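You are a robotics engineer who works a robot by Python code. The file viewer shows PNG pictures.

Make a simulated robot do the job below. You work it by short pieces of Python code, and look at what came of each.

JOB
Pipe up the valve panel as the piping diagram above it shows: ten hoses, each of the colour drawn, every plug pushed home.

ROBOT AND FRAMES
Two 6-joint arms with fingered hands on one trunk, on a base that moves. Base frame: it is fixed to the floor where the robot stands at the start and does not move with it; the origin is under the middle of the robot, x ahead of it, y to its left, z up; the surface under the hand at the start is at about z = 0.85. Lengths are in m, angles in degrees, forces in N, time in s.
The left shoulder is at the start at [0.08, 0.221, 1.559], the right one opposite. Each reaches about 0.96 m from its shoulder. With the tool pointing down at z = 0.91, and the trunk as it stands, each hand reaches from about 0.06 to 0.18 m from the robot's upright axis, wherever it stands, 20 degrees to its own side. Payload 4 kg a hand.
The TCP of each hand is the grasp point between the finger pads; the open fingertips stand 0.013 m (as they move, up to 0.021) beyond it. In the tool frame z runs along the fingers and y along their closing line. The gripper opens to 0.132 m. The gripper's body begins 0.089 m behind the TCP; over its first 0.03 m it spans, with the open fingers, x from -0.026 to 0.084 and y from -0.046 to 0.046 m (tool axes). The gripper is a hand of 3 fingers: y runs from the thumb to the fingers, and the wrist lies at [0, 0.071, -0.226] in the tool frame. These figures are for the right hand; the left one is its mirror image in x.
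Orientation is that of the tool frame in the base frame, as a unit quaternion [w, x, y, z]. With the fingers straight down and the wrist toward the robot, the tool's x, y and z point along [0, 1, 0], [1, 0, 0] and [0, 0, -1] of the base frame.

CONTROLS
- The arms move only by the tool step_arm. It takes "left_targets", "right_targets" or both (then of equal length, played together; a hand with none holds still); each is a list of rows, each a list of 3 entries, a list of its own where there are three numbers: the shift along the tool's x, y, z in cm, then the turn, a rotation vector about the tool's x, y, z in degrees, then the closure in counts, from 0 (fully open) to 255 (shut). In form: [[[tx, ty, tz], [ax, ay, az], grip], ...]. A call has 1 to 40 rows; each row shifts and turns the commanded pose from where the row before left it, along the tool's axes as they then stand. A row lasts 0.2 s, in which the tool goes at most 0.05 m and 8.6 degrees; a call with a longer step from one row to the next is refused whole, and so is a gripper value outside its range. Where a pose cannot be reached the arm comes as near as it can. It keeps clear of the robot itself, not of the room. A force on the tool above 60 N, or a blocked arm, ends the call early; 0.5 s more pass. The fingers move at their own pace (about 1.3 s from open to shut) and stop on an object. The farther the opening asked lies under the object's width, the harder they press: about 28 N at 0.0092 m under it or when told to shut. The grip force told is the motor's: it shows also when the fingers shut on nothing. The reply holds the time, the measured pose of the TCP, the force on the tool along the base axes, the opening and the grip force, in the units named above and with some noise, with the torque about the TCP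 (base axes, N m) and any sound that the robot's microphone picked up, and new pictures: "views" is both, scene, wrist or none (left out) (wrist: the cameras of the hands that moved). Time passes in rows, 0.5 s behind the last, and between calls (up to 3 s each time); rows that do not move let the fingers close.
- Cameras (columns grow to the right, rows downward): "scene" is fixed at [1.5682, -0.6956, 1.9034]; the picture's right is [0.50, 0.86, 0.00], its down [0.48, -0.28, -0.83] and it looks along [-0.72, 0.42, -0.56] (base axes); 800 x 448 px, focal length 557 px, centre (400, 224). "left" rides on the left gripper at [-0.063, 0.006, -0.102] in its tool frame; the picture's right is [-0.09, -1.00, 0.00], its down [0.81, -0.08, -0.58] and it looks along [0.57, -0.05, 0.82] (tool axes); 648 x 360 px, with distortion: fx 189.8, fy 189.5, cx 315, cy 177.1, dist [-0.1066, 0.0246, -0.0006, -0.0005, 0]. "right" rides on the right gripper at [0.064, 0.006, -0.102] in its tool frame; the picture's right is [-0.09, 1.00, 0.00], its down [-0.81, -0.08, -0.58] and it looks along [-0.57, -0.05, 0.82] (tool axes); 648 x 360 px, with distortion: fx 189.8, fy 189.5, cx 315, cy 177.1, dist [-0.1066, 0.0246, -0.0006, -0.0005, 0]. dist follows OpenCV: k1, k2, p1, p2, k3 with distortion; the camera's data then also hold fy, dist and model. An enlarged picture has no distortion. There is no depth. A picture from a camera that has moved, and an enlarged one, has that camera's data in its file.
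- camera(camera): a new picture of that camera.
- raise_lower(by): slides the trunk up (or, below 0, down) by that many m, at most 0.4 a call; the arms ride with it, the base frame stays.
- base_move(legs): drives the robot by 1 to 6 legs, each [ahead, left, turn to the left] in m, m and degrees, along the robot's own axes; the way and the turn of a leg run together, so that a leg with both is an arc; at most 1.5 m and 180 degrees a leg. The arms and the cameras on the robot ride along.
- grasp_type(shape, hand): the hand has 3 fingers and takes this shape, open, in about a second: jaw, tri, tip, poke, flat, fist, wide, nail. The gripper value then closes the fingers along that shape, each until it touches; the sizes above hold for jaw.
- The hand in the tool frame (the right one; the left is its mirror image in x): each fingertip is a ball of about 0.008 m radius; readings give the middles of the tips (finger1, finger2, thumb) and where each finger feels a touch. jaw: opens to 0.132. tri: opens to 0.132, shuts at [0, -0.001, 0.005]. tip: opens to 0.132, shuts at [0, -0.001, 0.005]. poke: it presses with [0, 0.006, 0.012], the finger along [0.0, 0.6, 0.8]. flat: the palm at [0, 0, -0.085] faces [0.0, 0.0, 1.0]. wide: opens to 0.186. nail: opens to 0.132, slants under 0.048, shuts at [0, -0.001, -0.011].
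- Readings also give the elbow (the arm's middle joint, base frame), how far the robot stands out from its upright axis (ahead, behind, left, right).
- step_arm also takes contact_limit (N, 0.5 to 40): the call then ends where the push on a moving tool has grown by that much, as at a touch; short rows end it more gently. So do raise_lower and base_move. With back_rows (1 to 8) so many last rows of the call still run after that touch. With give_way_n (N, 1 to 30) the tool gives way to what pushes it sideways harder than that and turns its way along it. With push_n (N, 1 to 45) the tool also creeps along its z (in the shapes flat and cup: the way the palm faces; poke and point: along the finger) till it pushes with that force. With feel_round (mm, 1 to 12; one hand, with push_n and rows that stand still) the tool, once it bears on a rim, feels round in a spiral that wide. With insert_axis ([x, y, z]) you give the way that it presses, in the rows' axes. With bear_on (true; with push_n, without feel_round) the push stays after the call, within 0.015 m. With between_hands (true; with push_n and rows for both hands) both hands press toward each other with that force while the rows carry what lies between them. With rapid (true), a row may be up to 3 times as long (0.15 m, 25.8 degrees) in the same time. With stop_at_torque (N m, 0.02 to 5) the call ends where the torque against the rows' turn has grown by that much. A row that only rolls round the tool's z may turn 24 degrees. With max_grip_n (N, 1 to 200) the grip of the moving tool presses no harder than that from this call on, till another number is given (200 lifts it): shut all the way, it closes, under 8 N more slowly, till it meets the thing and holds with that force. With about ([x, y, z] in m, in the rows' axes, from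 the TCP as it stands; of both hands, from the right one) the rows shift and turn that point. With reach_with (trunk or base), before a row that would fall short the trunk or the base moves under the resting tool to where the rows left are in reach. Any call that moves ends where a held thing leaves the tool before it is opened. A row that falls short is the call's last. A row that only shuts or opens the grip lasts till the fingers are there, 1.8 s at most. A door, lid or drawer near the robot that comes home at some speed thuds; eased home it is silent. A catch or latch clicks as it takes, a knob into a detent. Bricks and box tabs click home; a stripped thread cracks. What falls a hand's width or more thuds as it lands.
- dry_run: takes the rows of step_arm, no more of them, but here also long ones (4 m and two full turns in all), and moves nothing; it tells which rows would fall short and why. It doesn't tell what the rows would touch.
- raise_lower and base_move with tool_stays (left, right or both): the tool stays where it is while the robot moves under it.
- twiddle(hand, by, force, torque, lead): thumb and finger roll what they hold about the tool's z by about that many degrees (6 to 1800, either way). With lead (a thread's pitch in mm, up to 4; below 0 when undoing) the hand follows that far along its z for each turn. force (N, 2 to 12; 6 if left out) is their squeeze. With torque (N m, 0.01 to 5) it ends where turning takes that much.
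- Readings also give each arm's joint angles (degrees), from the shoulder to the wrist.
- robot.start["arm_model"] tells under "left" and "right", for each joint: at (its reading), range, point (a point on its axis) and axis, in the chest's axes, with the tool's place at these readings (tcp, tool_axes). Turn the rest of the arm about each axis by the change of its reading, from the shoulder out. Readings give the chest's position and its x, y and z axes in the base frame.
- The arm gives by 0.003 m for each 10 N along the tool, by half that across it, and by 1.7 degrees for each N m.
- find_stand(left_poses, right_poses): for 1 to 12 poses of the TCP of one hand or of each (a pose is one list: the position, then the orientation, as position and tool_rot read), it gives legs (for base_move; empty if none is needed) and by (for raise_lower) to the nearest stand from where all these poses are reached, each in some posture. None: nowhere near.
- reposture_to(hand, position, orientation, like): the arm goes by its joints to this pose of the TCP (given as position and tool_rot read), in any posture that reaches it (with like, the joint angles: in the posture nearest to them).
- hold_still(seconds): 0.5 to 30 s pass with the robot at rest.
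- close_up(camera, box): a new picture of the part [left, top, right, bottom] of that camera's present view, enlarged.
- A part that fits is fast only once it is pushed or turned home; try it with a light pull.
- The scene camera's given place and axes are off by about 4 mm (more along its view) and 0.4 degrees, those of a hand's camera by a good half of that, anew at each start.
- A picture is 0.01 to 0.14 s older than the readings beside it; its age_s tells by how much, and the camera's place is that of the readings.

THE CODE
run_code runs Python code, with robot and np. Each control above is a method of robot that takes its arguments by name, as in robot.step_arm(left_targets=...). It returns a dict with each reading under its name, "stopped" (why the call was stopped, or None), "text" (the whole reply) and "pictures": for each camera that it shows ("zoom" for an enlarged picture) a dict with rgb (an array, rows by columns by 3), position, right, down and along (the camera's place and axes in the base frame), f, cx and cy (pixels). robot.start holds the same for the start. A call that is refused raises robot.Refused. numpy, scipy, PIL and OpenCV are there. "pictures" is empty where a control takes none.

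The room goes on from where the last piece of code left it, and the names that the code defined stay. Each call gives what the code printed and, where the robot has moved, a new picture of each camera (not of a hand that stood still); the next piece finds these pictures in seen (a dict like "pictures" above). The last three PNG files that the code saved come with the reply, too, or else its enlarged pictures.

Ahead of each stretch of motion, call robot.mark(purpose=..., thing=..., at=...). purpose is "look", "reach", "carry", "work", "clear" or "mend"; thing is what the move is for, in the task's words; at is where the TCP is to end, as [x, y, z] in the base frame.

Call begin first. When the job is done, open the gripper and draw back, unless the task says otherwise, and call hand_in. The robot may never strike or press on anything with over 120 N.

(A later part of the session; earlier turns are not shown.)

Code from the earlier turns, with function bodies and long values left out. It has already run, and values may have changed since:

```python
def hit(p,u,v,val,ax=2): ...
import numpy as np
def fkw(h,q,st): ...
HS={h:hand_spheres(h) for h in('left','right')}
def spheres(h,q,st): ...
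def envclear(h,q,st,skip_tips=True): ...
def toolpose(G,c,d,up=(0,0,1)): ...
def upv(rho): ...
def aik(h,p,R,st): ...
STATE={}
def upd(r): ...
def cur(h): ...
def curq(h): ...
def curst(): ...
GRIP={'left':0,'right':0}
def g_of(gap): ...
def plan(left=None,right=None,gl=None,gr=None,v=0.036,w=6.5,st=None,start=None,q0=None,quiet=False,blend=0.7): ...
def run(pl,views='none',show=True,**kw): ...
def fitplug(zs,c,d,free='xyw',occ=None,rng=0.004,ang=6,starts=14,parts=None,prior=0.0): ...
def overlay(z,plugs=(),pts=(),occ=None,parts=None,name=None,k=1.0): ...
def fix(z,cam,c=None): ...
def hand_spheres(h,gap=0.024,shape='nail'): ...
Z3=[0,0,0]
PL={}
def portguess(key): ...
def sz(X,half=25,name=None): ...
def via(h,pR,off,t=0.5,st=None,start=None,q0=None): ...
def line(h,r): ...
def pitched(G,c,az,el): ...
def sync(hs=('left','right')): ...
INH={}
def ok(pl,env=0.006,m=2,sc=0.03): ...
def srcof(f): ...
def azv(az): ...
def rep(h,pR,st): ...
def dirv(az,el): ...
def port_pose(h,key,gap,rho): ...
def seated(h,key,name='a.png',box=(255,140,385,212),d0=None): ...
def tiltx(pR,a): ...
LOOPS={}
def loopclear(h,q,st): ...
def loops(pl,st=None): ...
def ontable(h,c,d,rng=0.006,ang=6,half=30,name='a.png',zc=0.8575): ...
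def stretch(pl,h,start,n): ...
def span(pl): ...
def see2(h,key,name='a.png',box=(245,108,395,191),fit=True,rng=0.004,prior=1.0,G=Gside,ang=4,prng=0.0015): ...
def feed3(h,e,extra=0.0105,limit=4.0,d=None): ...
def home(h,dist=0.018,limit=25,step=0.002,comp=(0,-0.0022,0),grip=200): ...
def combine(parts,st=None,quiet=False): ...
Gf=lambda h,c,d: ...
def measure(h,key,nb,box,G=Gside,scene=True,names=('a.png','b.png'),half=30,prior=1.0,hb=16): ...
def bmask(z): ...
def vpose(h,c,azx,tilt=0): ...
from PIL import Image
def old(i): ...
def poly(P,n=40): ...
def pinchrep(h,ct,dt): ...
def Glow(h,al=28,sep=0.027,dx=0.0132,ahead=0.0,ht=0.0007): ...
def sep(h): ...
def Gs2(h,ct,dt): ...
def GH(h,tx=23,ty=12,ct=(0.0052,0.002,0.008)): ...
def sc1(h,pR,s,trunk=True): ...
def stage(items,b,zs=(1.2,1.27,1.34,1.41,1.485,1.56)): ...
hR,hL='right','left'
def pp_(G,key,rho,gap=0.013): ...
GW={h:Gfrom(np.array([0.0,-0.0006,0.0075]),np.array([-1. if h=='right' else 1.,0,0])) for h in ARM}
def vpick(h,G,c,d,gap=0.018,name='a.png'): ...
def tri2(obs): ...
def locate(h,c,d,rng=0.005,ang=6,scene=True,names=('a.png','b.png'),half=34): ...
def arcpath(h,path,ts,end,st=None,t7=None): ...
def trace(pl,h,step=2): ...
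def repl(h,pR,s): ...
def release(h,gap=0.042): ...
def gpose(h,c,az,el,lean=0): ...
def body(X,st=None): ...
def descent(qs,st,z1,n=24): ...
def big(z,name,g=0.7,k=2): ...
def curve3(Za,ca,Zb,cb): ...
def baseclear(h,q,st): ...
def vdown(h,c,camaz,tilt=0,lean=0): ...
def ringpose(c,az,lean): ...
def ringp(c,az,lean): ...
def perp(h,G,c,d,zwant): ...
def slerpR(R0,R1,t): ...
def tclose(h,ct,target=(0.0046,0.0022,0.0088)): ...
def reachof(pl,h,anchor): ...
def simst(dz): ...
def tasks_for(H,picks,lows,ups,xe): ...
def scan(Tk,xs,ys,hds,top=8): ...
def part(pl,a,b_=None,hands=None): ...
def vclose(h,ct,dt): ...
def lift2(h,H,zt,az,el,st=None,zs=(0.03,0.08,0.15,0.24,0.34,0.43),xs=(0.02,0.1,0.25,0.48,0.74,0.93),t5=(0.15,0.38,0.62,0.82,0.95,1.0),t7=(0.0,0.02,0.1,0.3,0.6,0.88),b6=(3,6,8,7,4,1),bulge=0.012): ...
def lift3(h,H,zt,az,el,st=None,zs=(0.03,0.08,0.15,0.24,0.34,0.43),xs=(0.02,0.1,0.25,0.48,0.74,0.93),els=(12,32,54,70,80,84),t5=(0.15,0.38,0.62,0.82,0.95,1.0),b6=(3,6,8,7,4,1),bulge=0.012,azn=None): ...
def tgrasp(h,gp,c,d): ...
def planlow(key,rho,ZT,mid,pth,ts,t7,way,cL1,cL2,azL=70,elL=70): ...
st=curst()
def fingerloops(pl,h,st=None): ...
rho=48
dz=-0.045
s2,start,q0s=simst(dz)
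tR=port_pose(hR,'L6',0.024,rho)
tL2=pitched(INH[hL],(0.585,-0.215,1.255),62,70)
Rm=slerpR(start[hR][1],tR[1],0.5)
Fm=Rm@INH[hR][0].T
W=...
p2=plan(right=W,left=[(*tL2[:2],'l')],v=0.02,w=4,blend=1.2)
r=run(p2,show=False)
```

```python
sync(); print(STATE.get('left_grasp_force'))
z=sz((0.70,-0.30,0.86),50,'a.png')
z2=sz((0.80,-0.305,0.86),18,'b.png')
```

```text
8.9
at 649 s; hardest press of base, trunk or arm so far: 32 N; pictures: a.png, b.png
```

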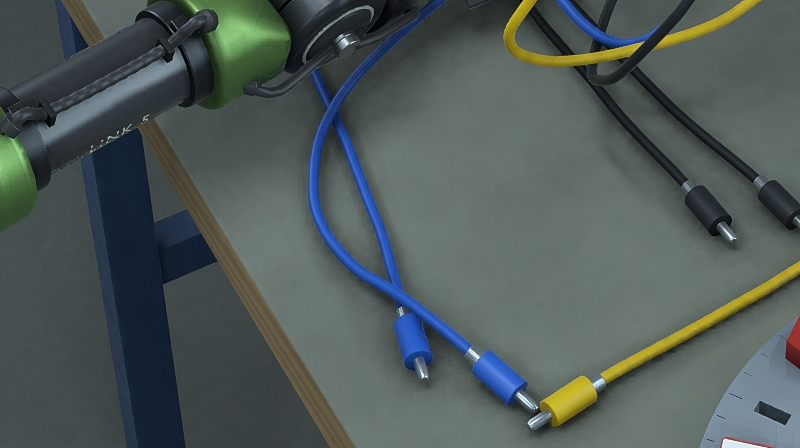

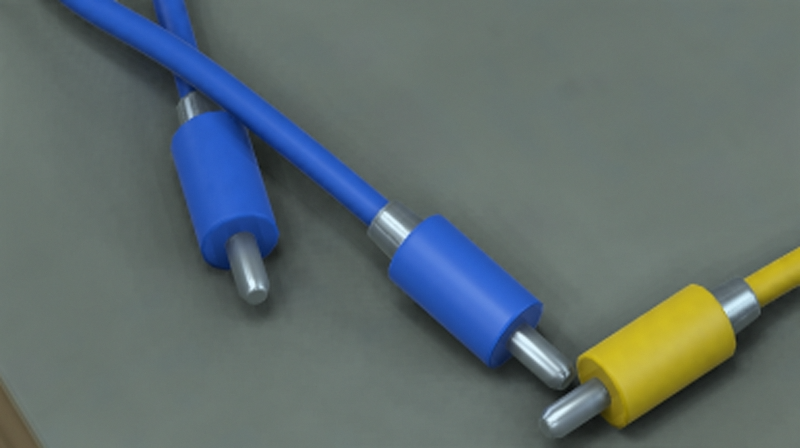

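```python
tR=port_pose(hR,'L6',0.009,rho); pl=plan(right=[(*tR,'l')],v=0.008,w=2.0); ok(pl)
r=run(pl,show=False); line(hR,r); sync((hR,))
e,e2=measure(hR,'L6',['L5','L4'],(240,95,400,192))
```

```text
right 5 rows {'margin': (60.8, 0, 'J2'), 'env': (0.016, 4, 23, 'table'), 'trunk': 0.091, 'jump': 4} end [  1.   4.  83.  33. -19.  10.]
arm-arm (0.128, 4)
right t 649.2 F [-0.1, -0.4, 0.2] M [0.03, 0.02, -0.02] gap 0.0026 grip 14.9 tips [[0.0121, 0.0139, 0.0062], [-0.012, 0.0007, 0.0017], [-0.0001, -0.0067, 0.0005]] touch [[0.0066, 0.0105, 0.0047], [-0.0064, 0.0031, 0.0], [-0.001, 0.0001, 0.003]] stopped in row 1 (left hand): the held thing left the tool; the comman []
[('L6', [-0.7, 0.7], np.float64(0.87)), ('L5', [-0.6, 0.8], np.float64(0.89)), ('L4', [-0.4, 0.6], np.float64(0.78))]
right panel shift mm [-0.5  0.6  0.6] rot mrad [ 0.  -0.2  0. ] sd [0.3 0.7 0.3] rms 0.21
hand : in tool [0.7 6.8 7.7] [-0.04  -0.207  0.978] 0.73 port [-0.6  0.6  0.8] 0.8 hole-tip [-2.6 25.8  0.3] dir [ 2.3 -0.6]
joint: in tool [0.8 6.9 7.7] [-0.036 -0.205  0.978] 0.62 scene port 0.47 hole-tip [-2.5 25.9  0.1] dir [ 2.2 -0.3]
at 649 s; hardest press of base, trunk or arm so far: 32 N; pictures: scene, b.png, a.png
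```

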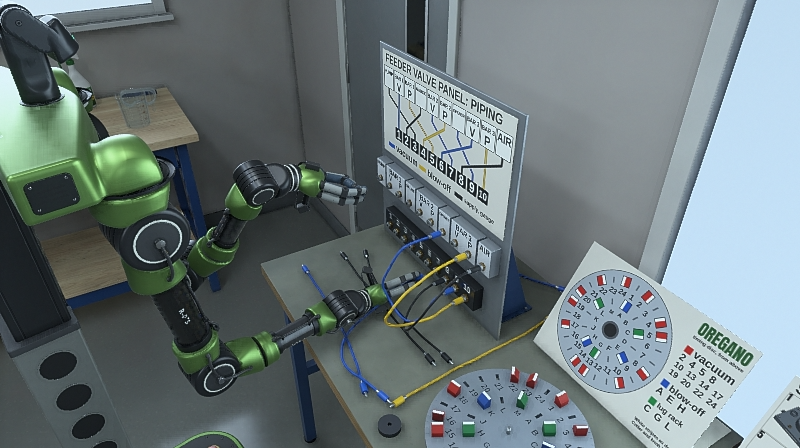

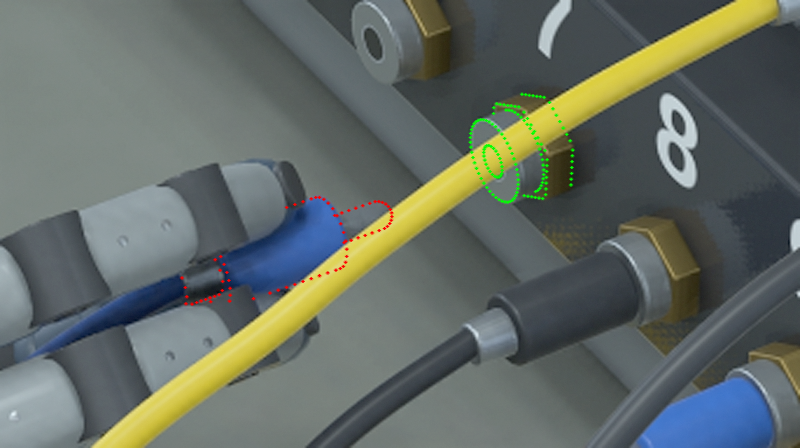

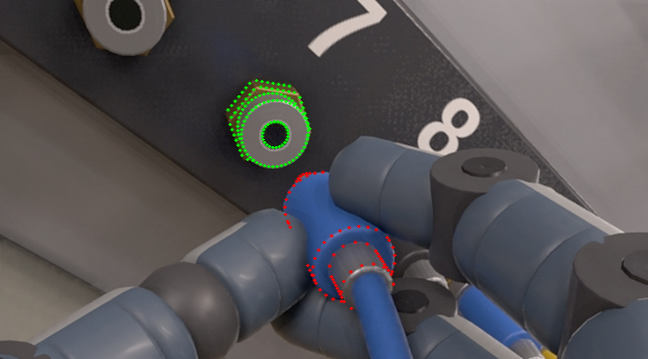

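```python
sync(); tR=port_pose(hR,'L6',0.009,rho); pl=plan(right=[(*tR,'l')],v=0.008,w=2.0); ok(pl)
r=run(pl,show=False); line(hR,r); sync((hR,))
e,e2=measure(hR,'L6',['L5','L4'],(240,95,400,192))
```

```text
right 5 rows {'margin': (60.9, 0, 'J2'), 'env': (0.016, 4, 23, 'table'), 'trunk': 0.091, 'jump': 4} end [  1.   4.  83.  33. -19.  10.]
arm-arm (0.128, 4)
right t 650.8 F [-0.6, 0.1, -0.6] M [-0.01, 0.03, -0.04] gap 0.0026 grip 14.8 tips [[0.0121, 0.0139, 0.0062], [-0.012, 0.0007, 0.0017], [-0.0001, -0.0067, 0.0005]] touch [[0.0065, 0.0097, 0.0049], [-0.0071, 0.0032, -0.0005], [-0.0012, 0.0008, 0.0031]]  []
[('L6', [-0.2, 0.2], np.float64(0.82)), ('L5', [-0.0, -0.0], np.float64(0.86)), ('L4', [-0.2, 0.0], np.float64(0.74))]
right panel shift mm [-0.1 -0.1  0.1] rot mrad [ 0.  -0.1  0.1] sd [0.3 0.7 0.3] rms 0.25
hand : in tool [0.8 6.8 7.6] [-0.038 -0.206  0.978] 0.74 port [-0.3 -0.1  0.2] 0.85 hole-tip [ 0.9  9.5 -0.2] dir [-0.1  0.1]
joint: in tool [0.6 6.8 8. ] [-0.035 -0.206  0.978] 0.57 scene port 0.47 hole-tip [ 0.8  9.1 -0.3] dir [-0.2  0.2]
at 651 s; hardest press of base, trunk or arm so far: 32 N; pictures: scene, right, b.png, a.png
```

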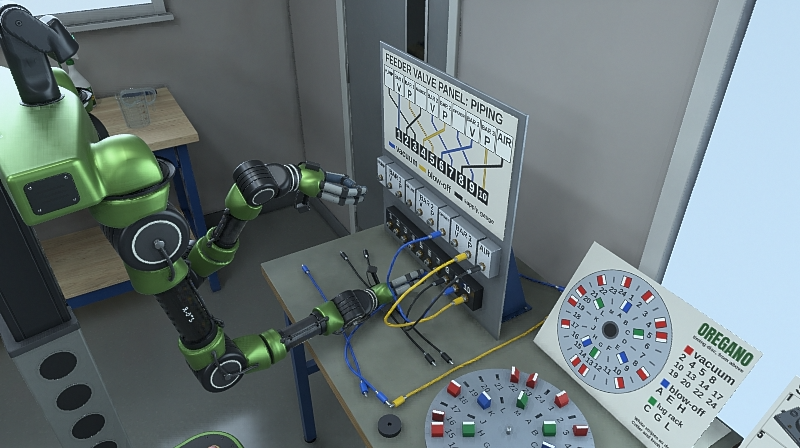

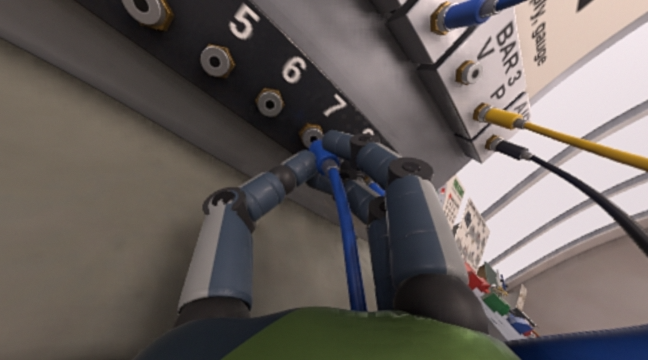

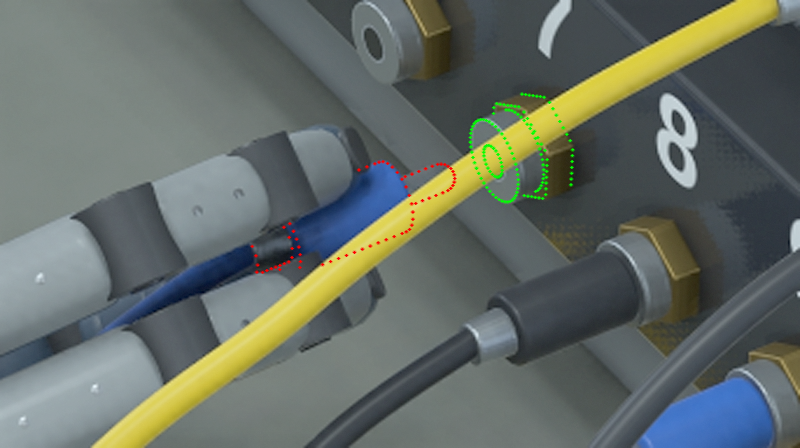

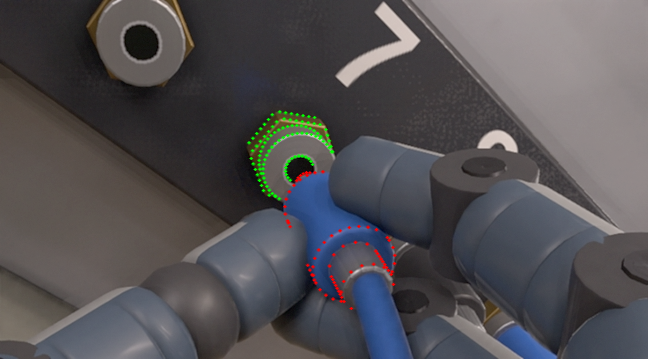

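```python
robot.mark(purpose='work',thing='blue hose plug into port 7',at=port_pose(hR,'L6',-0.014,rho)[0].tolist())
r,sin=feed3(hR,(e+e2)/2)
g_,d,c=seated(hR,'L6',box=(245,108,395,191)); z=sz(portguess('L6')+[0,-0.02,0],16,'b.png')
```

```text
right t 653.2 F [-1.0, 0.8, 0.3] M [0.09, 0.03, 0.01] gap 0.0026 grip 15.3 tips [[0.012, 0.0131, 0.0066], [-0.012, 0.0007, 0.0017], [-0.0001, -0.0067, 0.0005]] touch [[0.008, 0.01, 0.0064], [-0.006, 0.0029, -0.0004], [-0.0009, 0.0001, 0.0025]] stopped in row 9 (right hand): the force on the tool changed by as muc []
moved [ 1.5 17.2 -0.4] stem in about 7.9 rows 9
port [-0.4  0.   0.4] 0.85 | gap mm 6.7 tilt deg x,z [-1.5  1.1] mouth [0.  0.1] score 0.77 in tool [1.  6.8 7.6]
at 653 s; hardest press of base, trunk or arm so far: 32 N; pictures: scene, right, a.png, b.png
```

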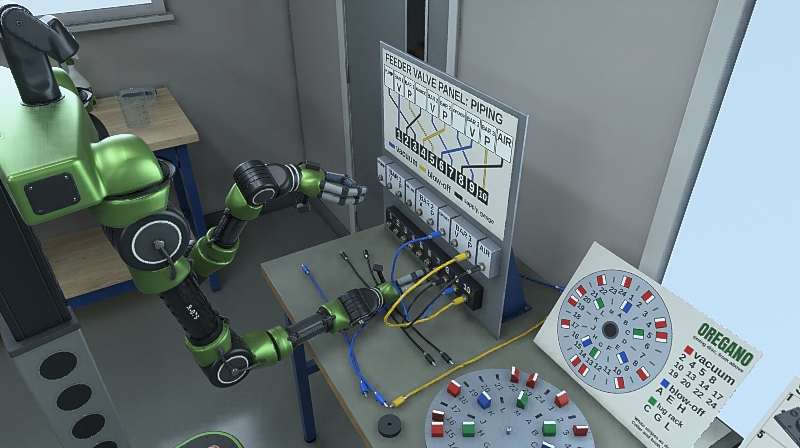

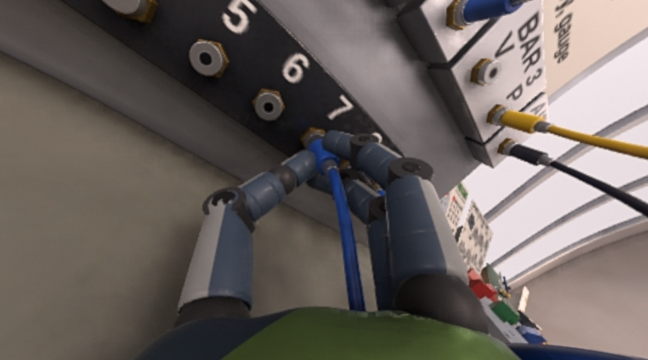

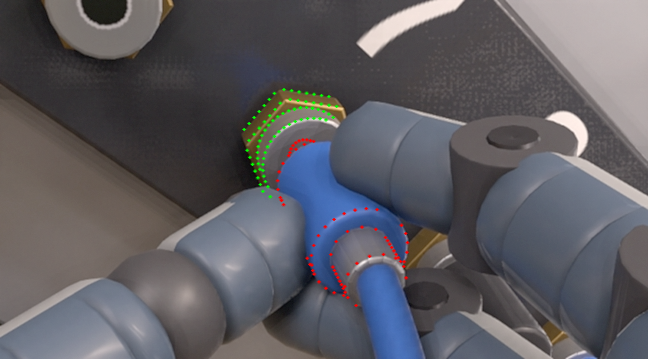

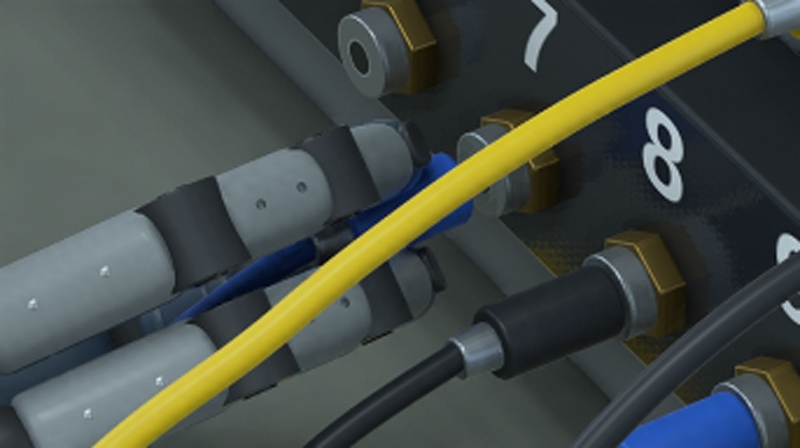

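```python
r=home(hR,comp=(0,-0.0008,0),grip=21,dist=0.016)
g_,d,c=seated(hR,'L6',box=(245,108,395,191)); z=sz(portguess('L6')+[0,-0.02,0],16,'b.png')
```

```text
right t 655.5 F [-3.1, -14.5, 2.5] M [0.16, -0.05, -0.08] gap 0.0026 grip 21.3 tips [[0.012, 0.0137, 0.0061], [-0.0119, -0.0009, 0.0019], [0.0003, -0.0038, 0.001]] touch [[0.0084, 0.0113, 0.0058], [-0.0056, 0.0027, -0.0017], [-0.0007, 0.0013, 0.002]]  ['heard: snap']
moved [-2.3  8.3 -0.6] ['heard: snap']
port [-0.9  0.   0.1] 0.82 | gap mm 0.2 tilt deg x,z [0.1 0.3] mouth [-0.   0.1] score 0.82 in tool [0.6 8.5 6.1]
at 656 s; hardest press of base, trunk or arm so far: 32 N; pictures: scene, right, a.png, b.png
```

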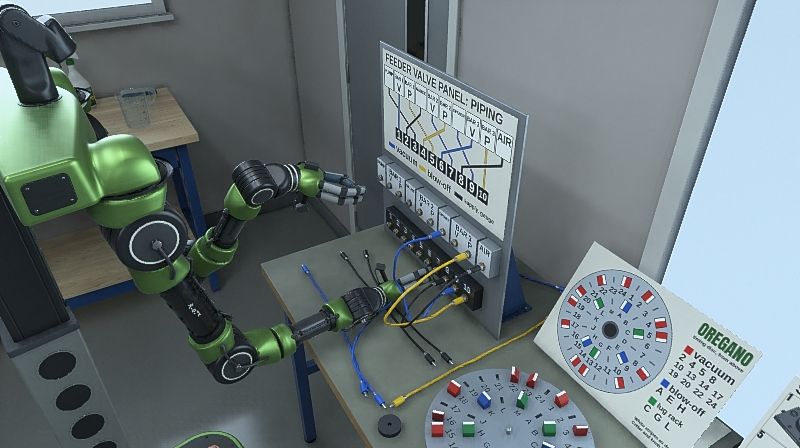

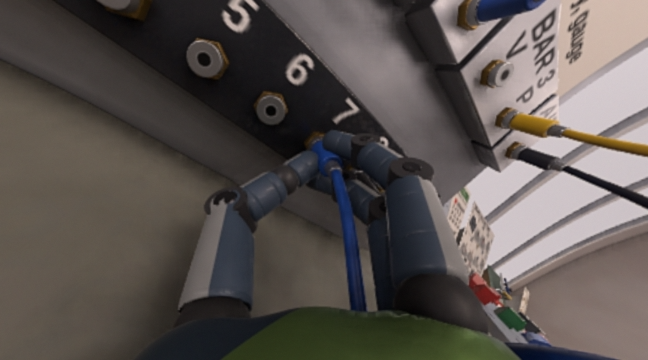

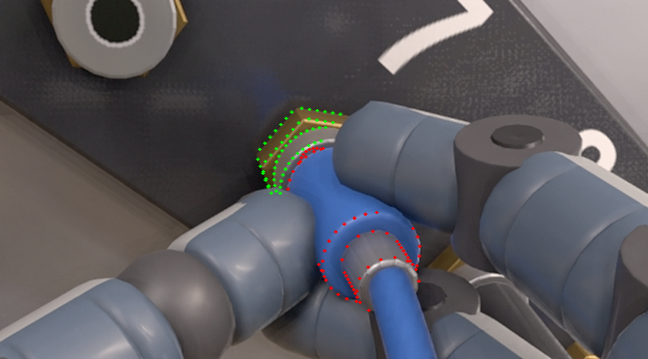

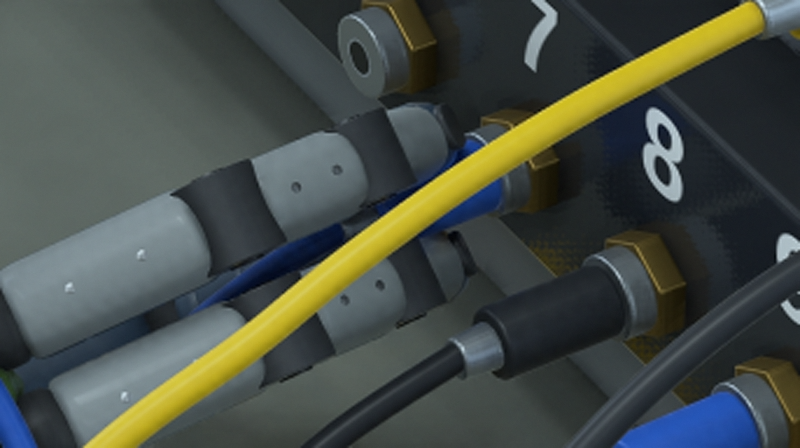

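```python
robot.mark(purpose='clear',thing='blue hose plug in port 7',at=[0.49,-0.25,0.98])
p,R=cur(hR); rows=[[(R.T@np.array([0,-0.55,0])+[0,0.25,0]).tolist(),Z3,g_of(0.014)],[(R.T@np.array([0,-0.3,0])+[0,0.25,0]).tolist(),Z3,g_of(0.036)],[Z3,Z3,g_of(0.036)]]
r=upd(robot.step_arm(right_targets=rows)); GRIP[hR]=g_of(0.036); line(hR,r); sync(); HS[hR]=hand_spheres(hR,0.036,'jaw'); HS[hL]=hand_spheres(hL,0.022,'jaw')
st=curst(); s2=(*st[:3],1.58); p,R=cur(hR); xs=R[:,0]; print(p,xs)
plR=plan(right=[(p+0.03*xs+[-0.004,-0.014,0],R,'l'),(p+[-0.07,-0.075,0.028],R,'l'),(p+[-0.095,-0.15,0.04],R,'l'),(p+[-0.085,-0.235,0.055],R,'l')],v=0.03,w=6,blend=1.2); loops(plR); fingerloops(plR,hR)
print([np.round(q).astype(int).tolist() for q in plR['QQ'][hR][::2]]); print(rep(hR,plR['end'][hR],s2))
gpb=toolpose(GW[hL],*PL['b2a'])
for dz_,ta in((0.16,-50),(0.18,-55),(0.2,-60)):
    wl=tiltx((gpb[0]+[-0.02,-0.02,dz_],gpb[1]),ta); print(dz_,ta,rep(hL,wl,st),'|',rep(hL,wl,s2))
```

```text
right t 657.5 F [-0.6, -0.1, -0.2] M [0.03, -0.02, -0.03] gap 0.036 grip 0.1 tips [[0.0119, 0.0256, 0.0054], [-0.0122, 0.0257, 0.0057], [0.0002, -0.0273, 0.0043]] touch None  []
[ 0.5756 -0.0258  0.9299] [-0.7426 -0.0419  0.6684]
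right 12 rows {'margin': (30.1, 11, 'J2'), 'env': (0.021, 0, 23, 'table'), 'trunk': 0.043, 'jump': 10} end [-29. -22. 117. -37. -30.  84.]
arm-arm (0.058, 11)
right loops (-0.014, 'L8', 24, 39) row 0 [-14, -8, -6, 5, 2, 16, 29, 38, 53, 73, 90, 96]
fingers to loops [15, 21, 9, 5, 1, 16, 28, 38, 53, 73, 90, 95]
[[1, 7, 81, 34, -20, 9], [-4, 3, 88, 17, -21, 27], [-11, -2, 95, -1, -22, 46], [-17, -8, 102, -16, -24, 61], [-23, -15, 110, -27, -27, 73], [-28, -21, 116, -36, -29, 83]]
[-29, -11, 70, -123, -21, 175] m-3/J5 env 0.073 table tr 0.05
0.16 -50 [-16, 6, 132, -1, -128, 5] m-12/J4 env 0.154 table tr 0.10 | [-16, -7, 107, -1, -90, 6] m25/J4 env 0.154 table tr 0.05
0.18 -55 [-16, 5, 135, -2, -125, 5] m-9/J4 env 0.171 table tr 0.09 | [-16, -10, 111, -2, -86, 6] m28/J4 env 0.171 table tr 0.04
0.2 -60 [-16, 3, 138, -3, -122, 5] m-6/J4 env 0.189 table tr 0.09 | [-16, -12, 114, -2, -82, 6] m32/J4 env 0.189 table tr 0.04
at 658 s; hardest press of base, trunk or arm so far: 32 N; pictures: scene, right
```

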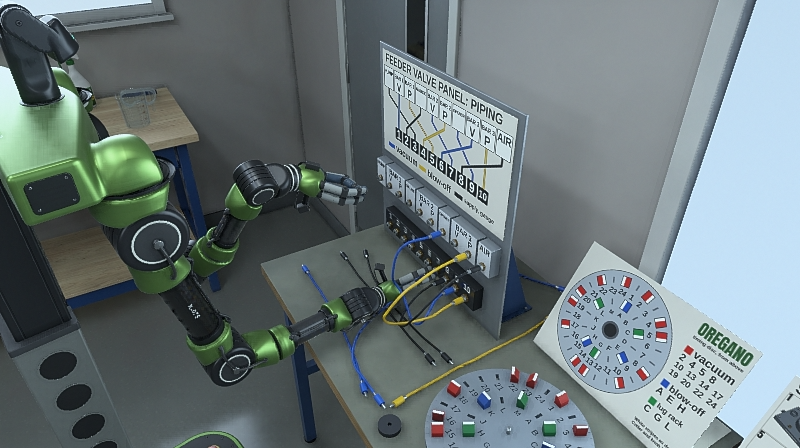

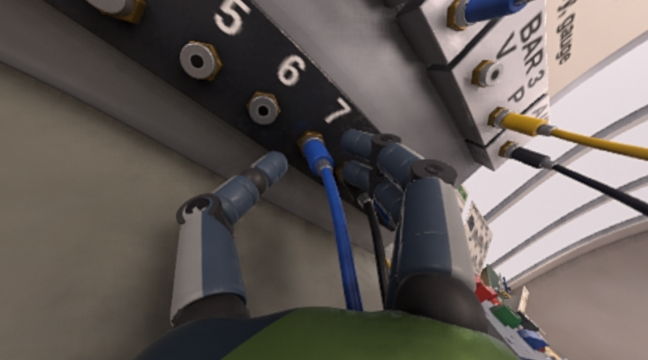

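```python
zs=fix(sz((0.785,-0.305,0.858),15),'scene'); Image.fromarray(zs['rgb']).save('b.png')
fa=fitplug([zs],(0.795,-0.295,0.8575),azv(5),'xyw',rng=0.015,ang=20,starts=40); print(fa)
fb=fitplug([zs],(0.752,-0.322,0.8575),azv(-22),'xyw',rng=0.012,ang=15,starts=40); print(fb); overlay(zs,[fa[:2],fb[:2]],name='a.png')
gpf=toolpose(GW[hR],*fa[:2]); print(rep(hR,gpf,s2), rep(hR,tiltx((gpf[0]+[0,0,0.045],gpf[1]),-13),s2))
```

```text
(array([ 0.7796, -0.3123,  0.8575]), array([1.    , 0.0011, 0.    ]), np.float64(0.29915658755928276))
(array([ 0.7679, -0.3269,  0.8575]), array([ 0.8865, -0.4628,  0.    ]), np.float64(0.35040644812787525))
[25, 16, 57, -10, -111, -15] m3/J4 env 0.014 table tr 0.19 [27, 4, 82, -8, -112, -18] m3/J4 env 0.054 table tr 0.12
at 658 s; hardest press of base, trunk or arm so far: 32 N; pictures: b.png, a.png
```

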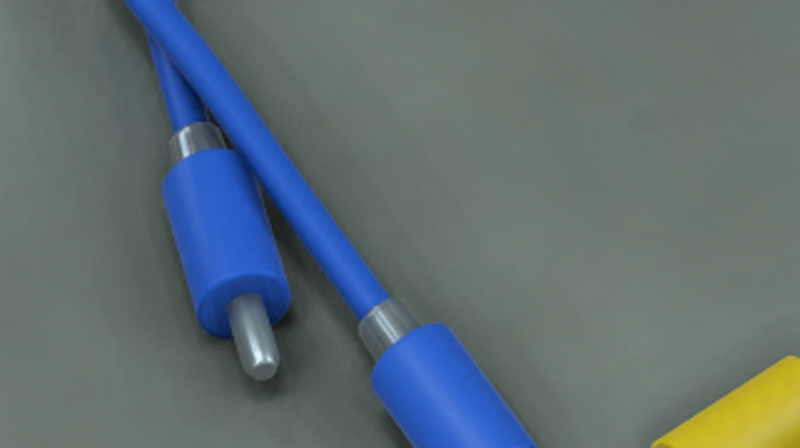

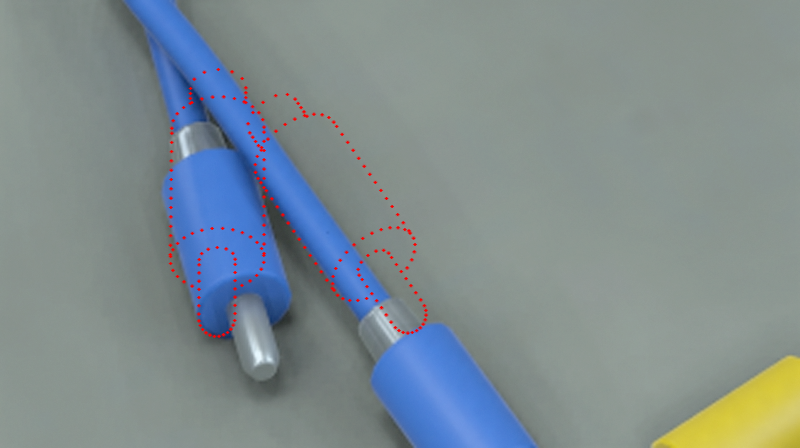

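```python
ga=hit(zs,455,412,0.8575,2); gb=hit(zs,226,240,0.8575,2); print(ga,gb)
zs=fix(sz((ga+gb)/2,18),'scene')
fa=fitplug([zs],ga,azv(0),'xyw',rng=0.006,ang=15,starts=30); print(fa)
fb=fitplug([zs],gb,azv(-18),'xyw',rng=0.006,ang=12,starts=30); print(fb); overlay(zs,[fa[:2],fb[:2]],name='a.png')
gpf=toolpose(GW[hR],*fa[:2]); print(rep(hR,gpf,s2), rep(hR,tiltx((gpf[0]+[0,0,0.045],gpf[1]),-13),s2))
```

```text
[ 0.8239 -0.3149  0.8575] [ 0.7768 -0.33    0.8575]
(array([ 0.8249, -0.3156,  0.8575]), array([0.9996, 0.0281, 0.    ]), np.float64(0.6721983803707586))
(array([ 0.777 , -0.3303,  0.8575]), array([ 0.9684, -0.2495,  0.    ]), np.float64(0.7339876979867531))
[31, 18, 54, -14, -109, -22] m5/J4 env 0.014 table tr 0.21 [33, 6, 80, -11, -110, -26] m5/J4 env 0.054 table tr 0.14
at 658 s; hardest press of base, trunk or arm so far: 32 N; pictures: a.png
```

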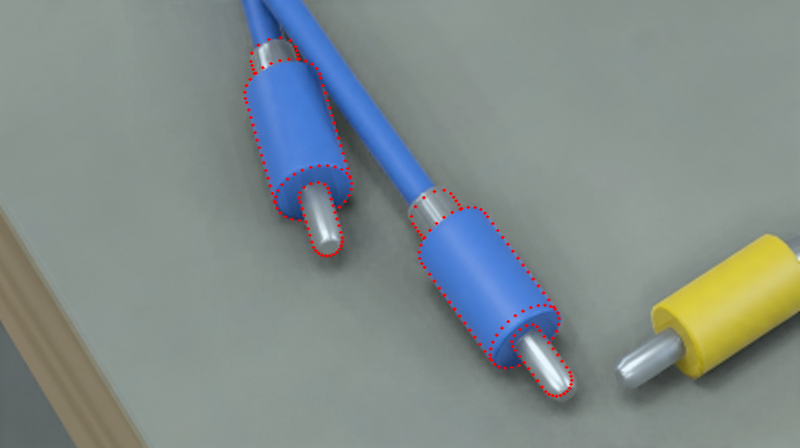

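```python
PL['b1b']=fa[:2]; PL['b2b']=fb[:2]
LOOPS['L6']=poly([(0.577,-0.005,0.934),(0.577,-0.06,0.93),(0.585,-0.15,0.89),(0.60,-0.25,0.86),(0.66,-0.31,0.855),(0.8,-0.316,0.857)],60)
qm=np.array([-22,-22,118,-25,-62,45.]); m=fkw(hR,qm,st)[:2]; print(m[0],m[1][:,2].round(2),rep(hR,m,st),rep(hR,m,s2))
W=[(p+0.03*xs+[-0.004,-0.014,0],R,'l'),(p+[-0.07,-0.075,0.028],R,'l'),(p+[-0.09,-0.15,0.042],R,'l'),(p+[-0.075,-0.215,0.055],slerpR(R,m[1],0.35),'l'),(np.array([0.535,-0.285,0.975]),m[1],'l')]
plR=plan(right=W,v=0.03,w=7,blend=1.2); loops(plR); fingerloops(plR,hR); print([np.round(q).astype(int).tolist() for q in plR['QQ'][hR][::2]]); print(rep(hR,plR['end'][hR],s2))
```

```text
[ 0.5494 -0.2655  0.8992] [ 0.09  0.99 -0.15] [-22, -22, 118, -25, -62, 45] m28/J2 env -0.004 table tr 0.06 [-22, -12, 72, -45, -32, 73] m54/J1 env -0.004 table tr 0.04
right 15 rows {'margin': (16.3, 14, 'J2'), 'env': (0.021, 0, 23, 'table'), 'trunk': 0.042, 'jump': 10} end [-27. -22. 131. -26. -76.  44.]
arm-arm (-0.002, 14)
right loops (-0.014, 'L8', 24, 39) row 0 [-14, -7, -5, 5, 3, 17, 28, 39, 56, 72, 83, 90, 96, 102, 104]
fingers to loops [6, 13, 8, 5, 2, 16, 28, 38, 56, 72, 83, 89, 95, 101, 103]
[[1, 7, 81, 34, -20, 9], [-5, 3, 88, 16, -21, 28], [-11, -3, 96, -2, -22, 47], [-17, -9, 104, -16, -26, 61], [-22, -16, 116, -21, -38, 62], [-25, -21, 124, -22, -54, 55], [-26, -22, 129, -24, -69, 48], [-27, -22, 131, -26, -76, 44]]
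[-27, -19, 92, -37, -45, 65] m47/J1 env 0.071 table tr 0.06
at 658 s; hardest press of base, trunk or arm so far: 32 N; pictures: none, as the robot has not moved
```

```python
for dz_,ta,dy in((0.2,-75,0.02),(0.22,-80,0.0),(0.18,-70,0.04)):
    wl=tiltx((gpb[0]+[-0.02,dy,dz_],gpb[1]),ta); print(dz_,ta,rep(hL,wl,st),'|',rep(hL,wl,s2))
wl=tiltx((gpb[0]+[-0.02,0.02,0.2],gpb[1]),-75)
plL=plan(left=[(*wl,'j')],gl=g_of(0.022),v=0.04,w=8.2); print([np.round(p_,2).tolist() for p_,_ in plL['poses'][hL][::3]])
pl=combine({hL:(plL,0),hR:(plR,0)}); pl=combine({hL:(plL,0),hR:(plR,3)})
```

```text
0.2 -75 [-16, -2, 134, -4, -97, 5] m12/J2 env 0.174 table tr 0.06 | [-16, -12, 106, -4, -59, 7] m40/J2 env 0.174 table tr 0.04
0.22 -80 [-17, -6, 139, -5, -93, 5] m7/J2 env 0.190 table tr 0.05 | [-17, -17, 110, -6, -54, 9] m36/J2 env 0.190 table tr 0.04
0.18 -70 [-16, 2, 129, -3, -101, 5] m13/J4 env 0.159 table tr 0.08 | [-16, -7, 101, -3, -64, 7] m45/J2 env 0.159 table tr 0.05
left 15 rows {'margin': (12.7, 14, 'J2'), 'env': (0.174, 14, 17, 'table'), 'trunk': 0.064, 'jump': 7} end [-16.  -2. 134.  -4. -97.   5.]
arm-arm (0.131, 0)
[[0.58, -0.22, 1.25], [0.51, -0.2, 1.21], [0.43, -0.2, 1.16], [0.35, -0.21, 1.12], [0.28, -0.25, 1.08]]
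15 rows, arm-arm (0.077, 9)
18 rows, arm-arm (0.087, 11)
at 658 s; hardest press of base, trunk or arm so far: 32 N; pictures: none, as the robot has not moved
```

```python
r=run(part(plR,0,7,[hR]),show=False); line(hR,r); sync()
z=sz((0.55,-0.14,0.97),46,'b.png')
```

```text
right t 659.7 F [-0.1, -0.3, -0.4] M [-0.04, 0.02, 0.04] gap 0.0358 grip 0.1 tips [[0.0119, 0.0256, 0.0054], [-0.0122, 0.0257, 0.0057], [0.0002, -0.0273, 0.0043]] touch None  []
at 660 s; hardest press of base, trunk or arm so far: 32 N; pictures: scene, right, b.png
```

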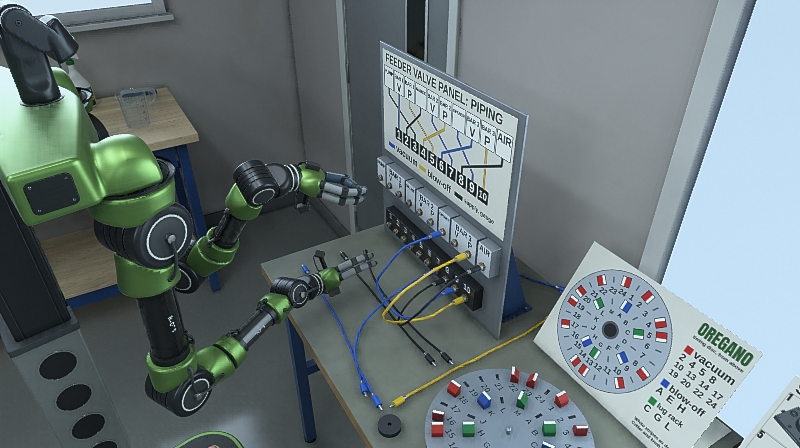

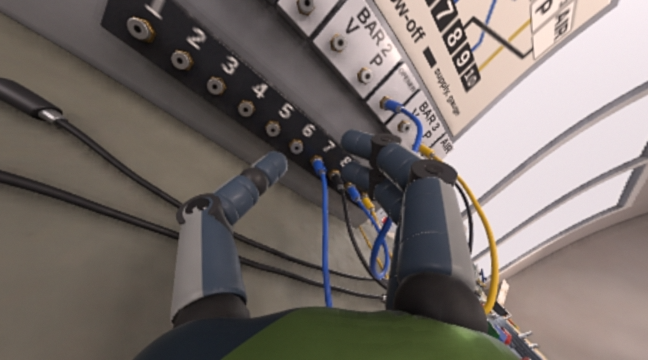

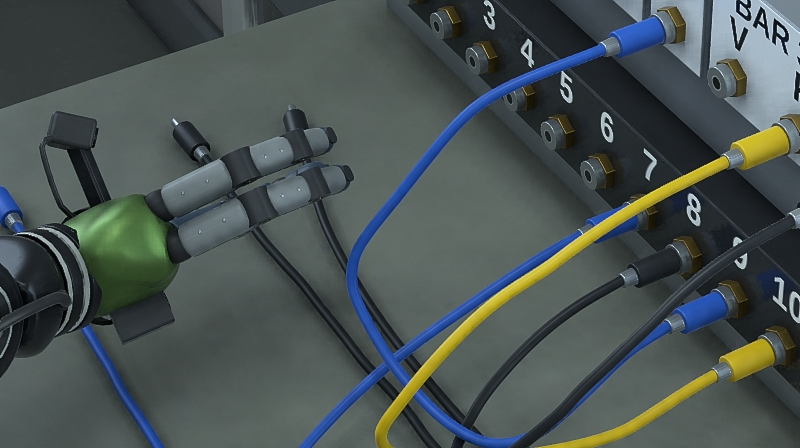

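```python
plR2=plan(right=W[2:],v=0.03,w=7,blend=1.2); plL=plan(left=[(*wl,'j')],gl=g_of(0.022),v=0.04,w=8.2)
pl=combine({hL:(plL,0),hR:(plR2,max(0,plL['n']-plR2['n']))}); ok(pl)
robot.mark(purpose='mend',thing='fallen plug of the blue hose in port 7',at=gpf[0].tolist())
r=run(pl,show=False); line(hR,r)
r=upd(robot.raise_lower(by=1.58-curst()[3],tool_stays='both')); print(r['stopped']); sync(); st=curst(); print(st,curq(hR),curq(hL))
preR=tiltx((gpf[0]+[0,0,0.04],gpf[1]),-12); HS[hR]=hand_spheres(hR,0.022,'jaw')
pl=plan(right=[via(hR,preR,(0,-0.05,0.03),0.5),(*preR,'j')],gr=g_of(0.022),v=0.04,w=8.2); loops(pl); print([np.round(p_,2).tolist() for p_,_ in pl['poses'][hR][::3]])
```

```text
right 9 rows {'margin': (16.3, 8, 'J2'), 'env': (0.06, 0, 23, 'table'), 'trunk': 0.043, 'jump': 8} end [-27. -22. 131. -26. -76.  44.]
arm-arm (-0.002, 8)
left 15 rows {'margin': (12.7, 14, 'J2'), 'env': (0.174, 14, 17, 'table'), 'trunk': 0.064, 'jump': 7} end [-16.  -2. 134.  -4. -97.   5.]
arm-arm (0.097, 8)
15 rows, arm-arm (0.077, 9)
right t 663.8 F [0.5, -0.4, 1.0] M [-0.01, -0.02, 0.01] gap 0.0358 grip 0.1 tips [[0.0119, 0.0256, 0.0054], [-0.0122, 0.0257, 0.0057], [0.0002, -0.0273, 0.0043]] touch None  []
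None
(np.float64(0.4604687128415005), np.float64(-0.7990989153290983), np.float64(100.80654261789657), np.float64(1.5797)) [-27.7 -19.2  92.3 -37.1 -45.2  66. ] [-17.4 -12.6 106.6  -5.2 -59.2   8.5]
right 13 rows {'margin': (5.2, 12, 'J4'), 'env': (0.044, 9, 14, 'table'), 'trunk': 0.024, 'jump': 8} end [  33.    7.   77.  -12. -110.  -26.]
arm-arm (0.132, 0)
right loops (0.023, 'L6', 14, 58) row 9 [96, 85, 75, 70, 55, 56, 51, 37, 27, 23, 25, 34, 39]
[[0.54, -0.28, 0.97], [0.64, -0.27, 0.96], [0.72, -0.3, 0.93], [0.79, -0.3, 0.9], [0.82, -0.32, 0.91]]
at 667 s; hardest press of base, trunk or arm so far: 32 N; pictures: scene, right, left
```

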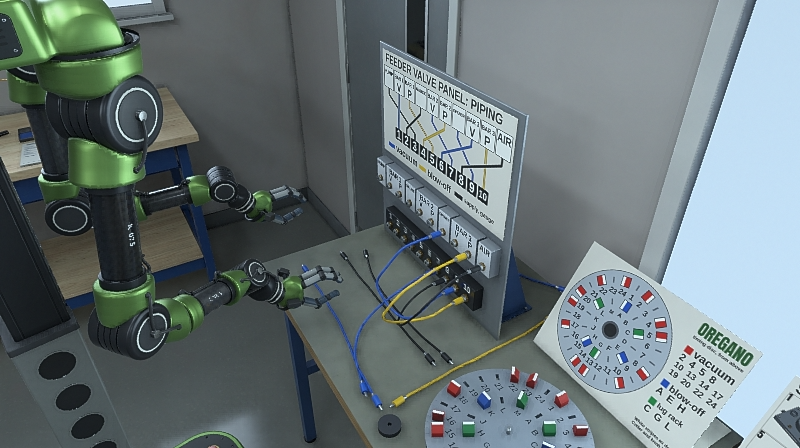

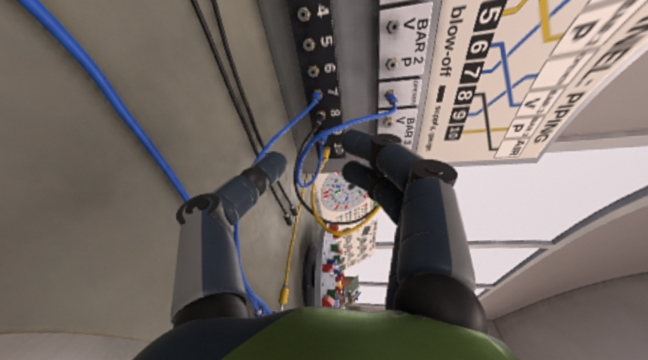

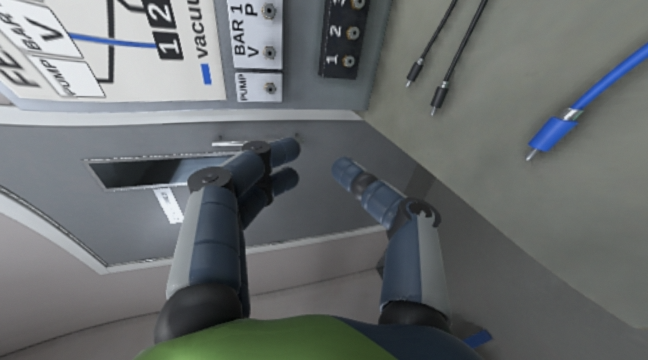

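```python
zs=fix(sz(PL['b1b'][0],16),'scene'); fa=fitplug([zs],*PL['b1b'],'xyw',rng=0.008,ang=12,starts=30); print(fa); PL['b1b']=fa[:2]
gpf=toolpose(GW[hR],*fa[:2]); preR=tiltx((gpf[0]+[0,0,0.024],gpf[1]),-5)
pl=plan(right=[via(hR,preR,(0,-0.05,0.045),0.55),(*tiltx((gpf[0]+[-0.008,0,0.05],gpf[1]),-15),'j'),(*preR,'l')],gr=g_of(0.021),v=0.04,w=8.2,blend=1.0); loops(pl); ok(pl,m=1)
r=run(pl,show=False); line(hR,r); sync()
c3,d3=ontable(hR,*PL['b1b'],half=34,name='b.png',rng=0.005,ang=5)
```

```text
(array([ 0.825 , -0.3217,  0.8575]), array([ 0.9978, -0.0657,  0.    ]), np.float64(0.6941125049329703))
right 15 rows {'margin': (2.4, 14, 'J4'), 'env': (0.037, 14, 14, 'table'), 'trunk': 0.027, 'jump': 8} end [  33.   11.   68.  -11. -113.  -19.]
arm-arm (0.132, 0)
right loops (0.024, 'L6', 7, 59) row 14 [96, 85, 74, 68, 56, 50, 53, 49, 42, 36, 35, 37, 37, 28, 24]
right t 671.0 F [0.7, 0.1, 0.5] M [-0.02, 0.0, -0.01] gap 0.02 grip 0.0 tips [[0.011, 0.0172, 0.0066], [-0.0118, 0.0197, 0.0064], [-0.0001, -0.0192, 0.0039]] touch None  []
plug [ 0.8258 -0.3214  0.8575] [ 0.9999 -0.0167  0.    ] 0.58 | free z [ 0.8266 -0.3215  0.8558] 0.6
at 671 s; hardest press of base, trunk or arm so far: 32 N; pictures: scene, right, b.png
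```

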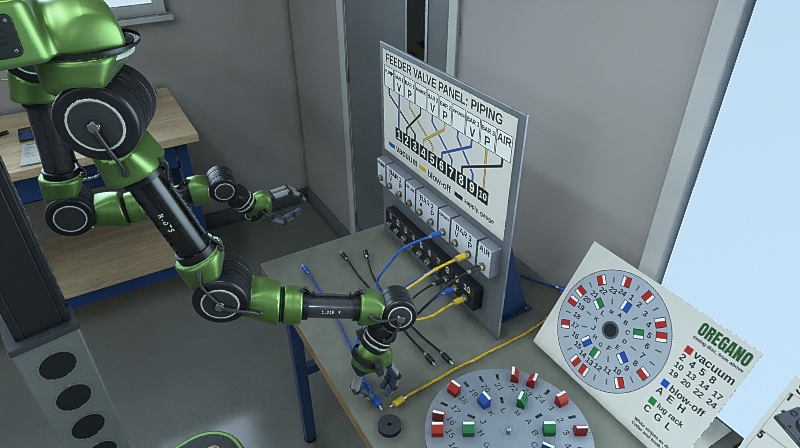

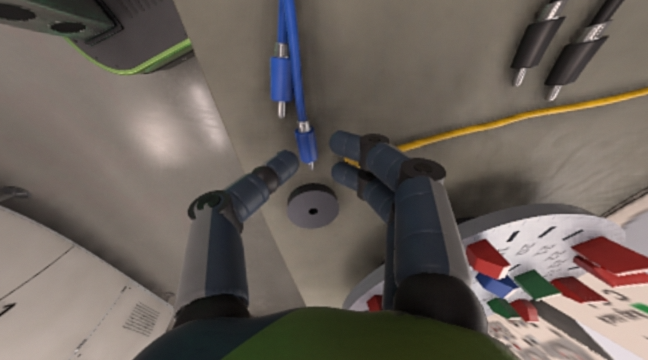

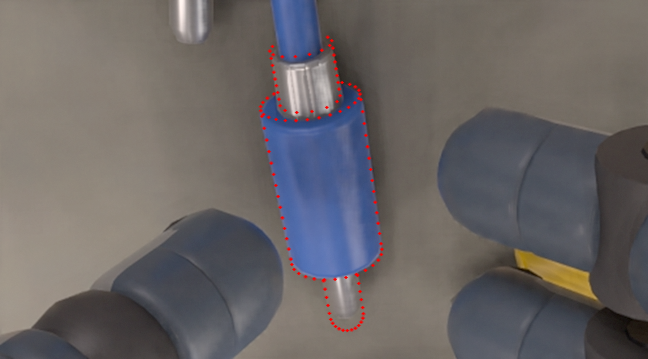

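```python
st=curst(); INH[hR]=GW[hR]; out=[]
for x in(0.58,0.63,0.68,0.73):
  for az in(285,300,315):
    for el in(-10,-25):
      for lean in(-45,-25,0,25,45):
        pR=gpose(hR,(x,-0.435,0.835),az,el,lean)[:2]; s=aik(hR,*pR,st)
        if not s: continue
        out.append((round(float(min(sc1(hR,pR,st),envclear(hR,s[0],st)[0]*700))),x,az,el,lean,rep(hR,pR,st)))
for o in sorted(out,reverse=True)[:12]: print(o)
for x in(0.58,0.63,0.68): print(x,rep(hR,toolpose(GH(hR),(x,-0.447,0.765),dirv(275,-62),(0,-1,0.6)),st))
```

```text
(31, 0.63, 285, -25, 45, '[-33, -23, 86, -23, -45, 133] m38/J5 env 0.046 table tr 0.08')
(31, 0.58, 300, -25, 45, '[-41, -23, 86, -20, -43, 125] m42/J1 env 0.044 table tr 0.08')
(29, 0.58, 285, -25, 45, '[-42, -18, 83, -25, -50, 143] m28/J5 env 0.046 table tr 0.08')
(28, 0.58, 300, -10, 45, '[-36, -18, 86, -9, -60, 111] m48/J1 env 0.040 table tr 0.07')
(27, 0.63, 315, -10, 45, '[-22, -26, 91, -3, -54, 80] m39/J1 env 0.039 table tr 0.07')
(27, 0.63, 300, -10, 45, '[-25, -22, 89, -7, -57, 100] m43/J1 env 0.040 table tr 0.07')
(27, 0.58, 315, -10, 45, '[-34, -22, 89, -6, -57, 93] m43/J1 env 0.039 table tr 0.08')
(26, 0.68, 285, -25, 45, '[-18, -27, 88, -17, -39, 116] m38/J1 env 0.047 table tr 0.06')
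(26, 0.63, 300, -25, 45, '[-28, -28, 89, -14, -38, 109] m37/J1 env 0.044 table tr 0.08')
(26, 0.58, 285, -25, 25, '[-22, -27, 93, 11, -38, 98] m39/J1 env 0.043 table tr 0.07')
(24, 0.58, 315, -25, 45, '[-34, -28, 89, -9, -36, 97] m38/J1 env 0.042 table tr 0.09')
(23, 0.63, 285, -10, 45, '[-26, -18, 86, -10, -61, 116] m47/J1 env 0.042 table tr 0.06')
0.58 [-12, -6, 67, -26, -80, -60] m35/J4 env 0.023 table tr 0.05
0.63 [-2, -8, 70, -29, -76, -68] m39/J4 env 0.023 table tr 0.04
0.68 [8, -9, 71, -32, -71, -77] m44/J4 env 0.023 table tr 0.04
at 671 s; hardest press of base, trunk or arm so far: 32 N; pictures: none, as the robot has not moved
```

```python
ct,dt,_=vpick(hR,GW[hR],c3+[0.0004,0,0],d3); pinchrep(hR,ct,dt); print(GW[hR])
```

```text
right t 673.3 F [0.0, -1.6, 1.8] M [-0.04, -0.01, 0.01] gap 0.0165 grip 0.1 tips [[0.0116, 0.0167, 0.0043], [-0.0119, 0.0169, 0.005], [0.0005, -0.0176, 0.004]] touch [None, None, [-0.001, -0.0192, 0.0152]] stopped in row 9 (right hand): the force on the tool changed by as muc []
[0.8605 0.8598 0.8611] tcp off [ 1.1  0.9 -0.1]
right in tool [ 1.2 -1.1  6.1] dir [-0.988  0.002  0.151] score 0.69
f1 axial -10.5 radial [ 0.  17.8 -0.2] 17.8
f2 axial 12.8 radial [-0.4 17.9 -3. ] 18.2
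th axial 0.3 radial [ -0.4 -16.5  -2.2] 16.7
(array([[-1.,  0.,  0.],
       [ 0.,  1.,  0.],
       [ 0.,  0., -1.]]), array([0.    , 0.0006, 0.0075]))
at 673 s; hardest press of base, trunk or arm so far: 32 N; pictures: scene, right, a.png
```

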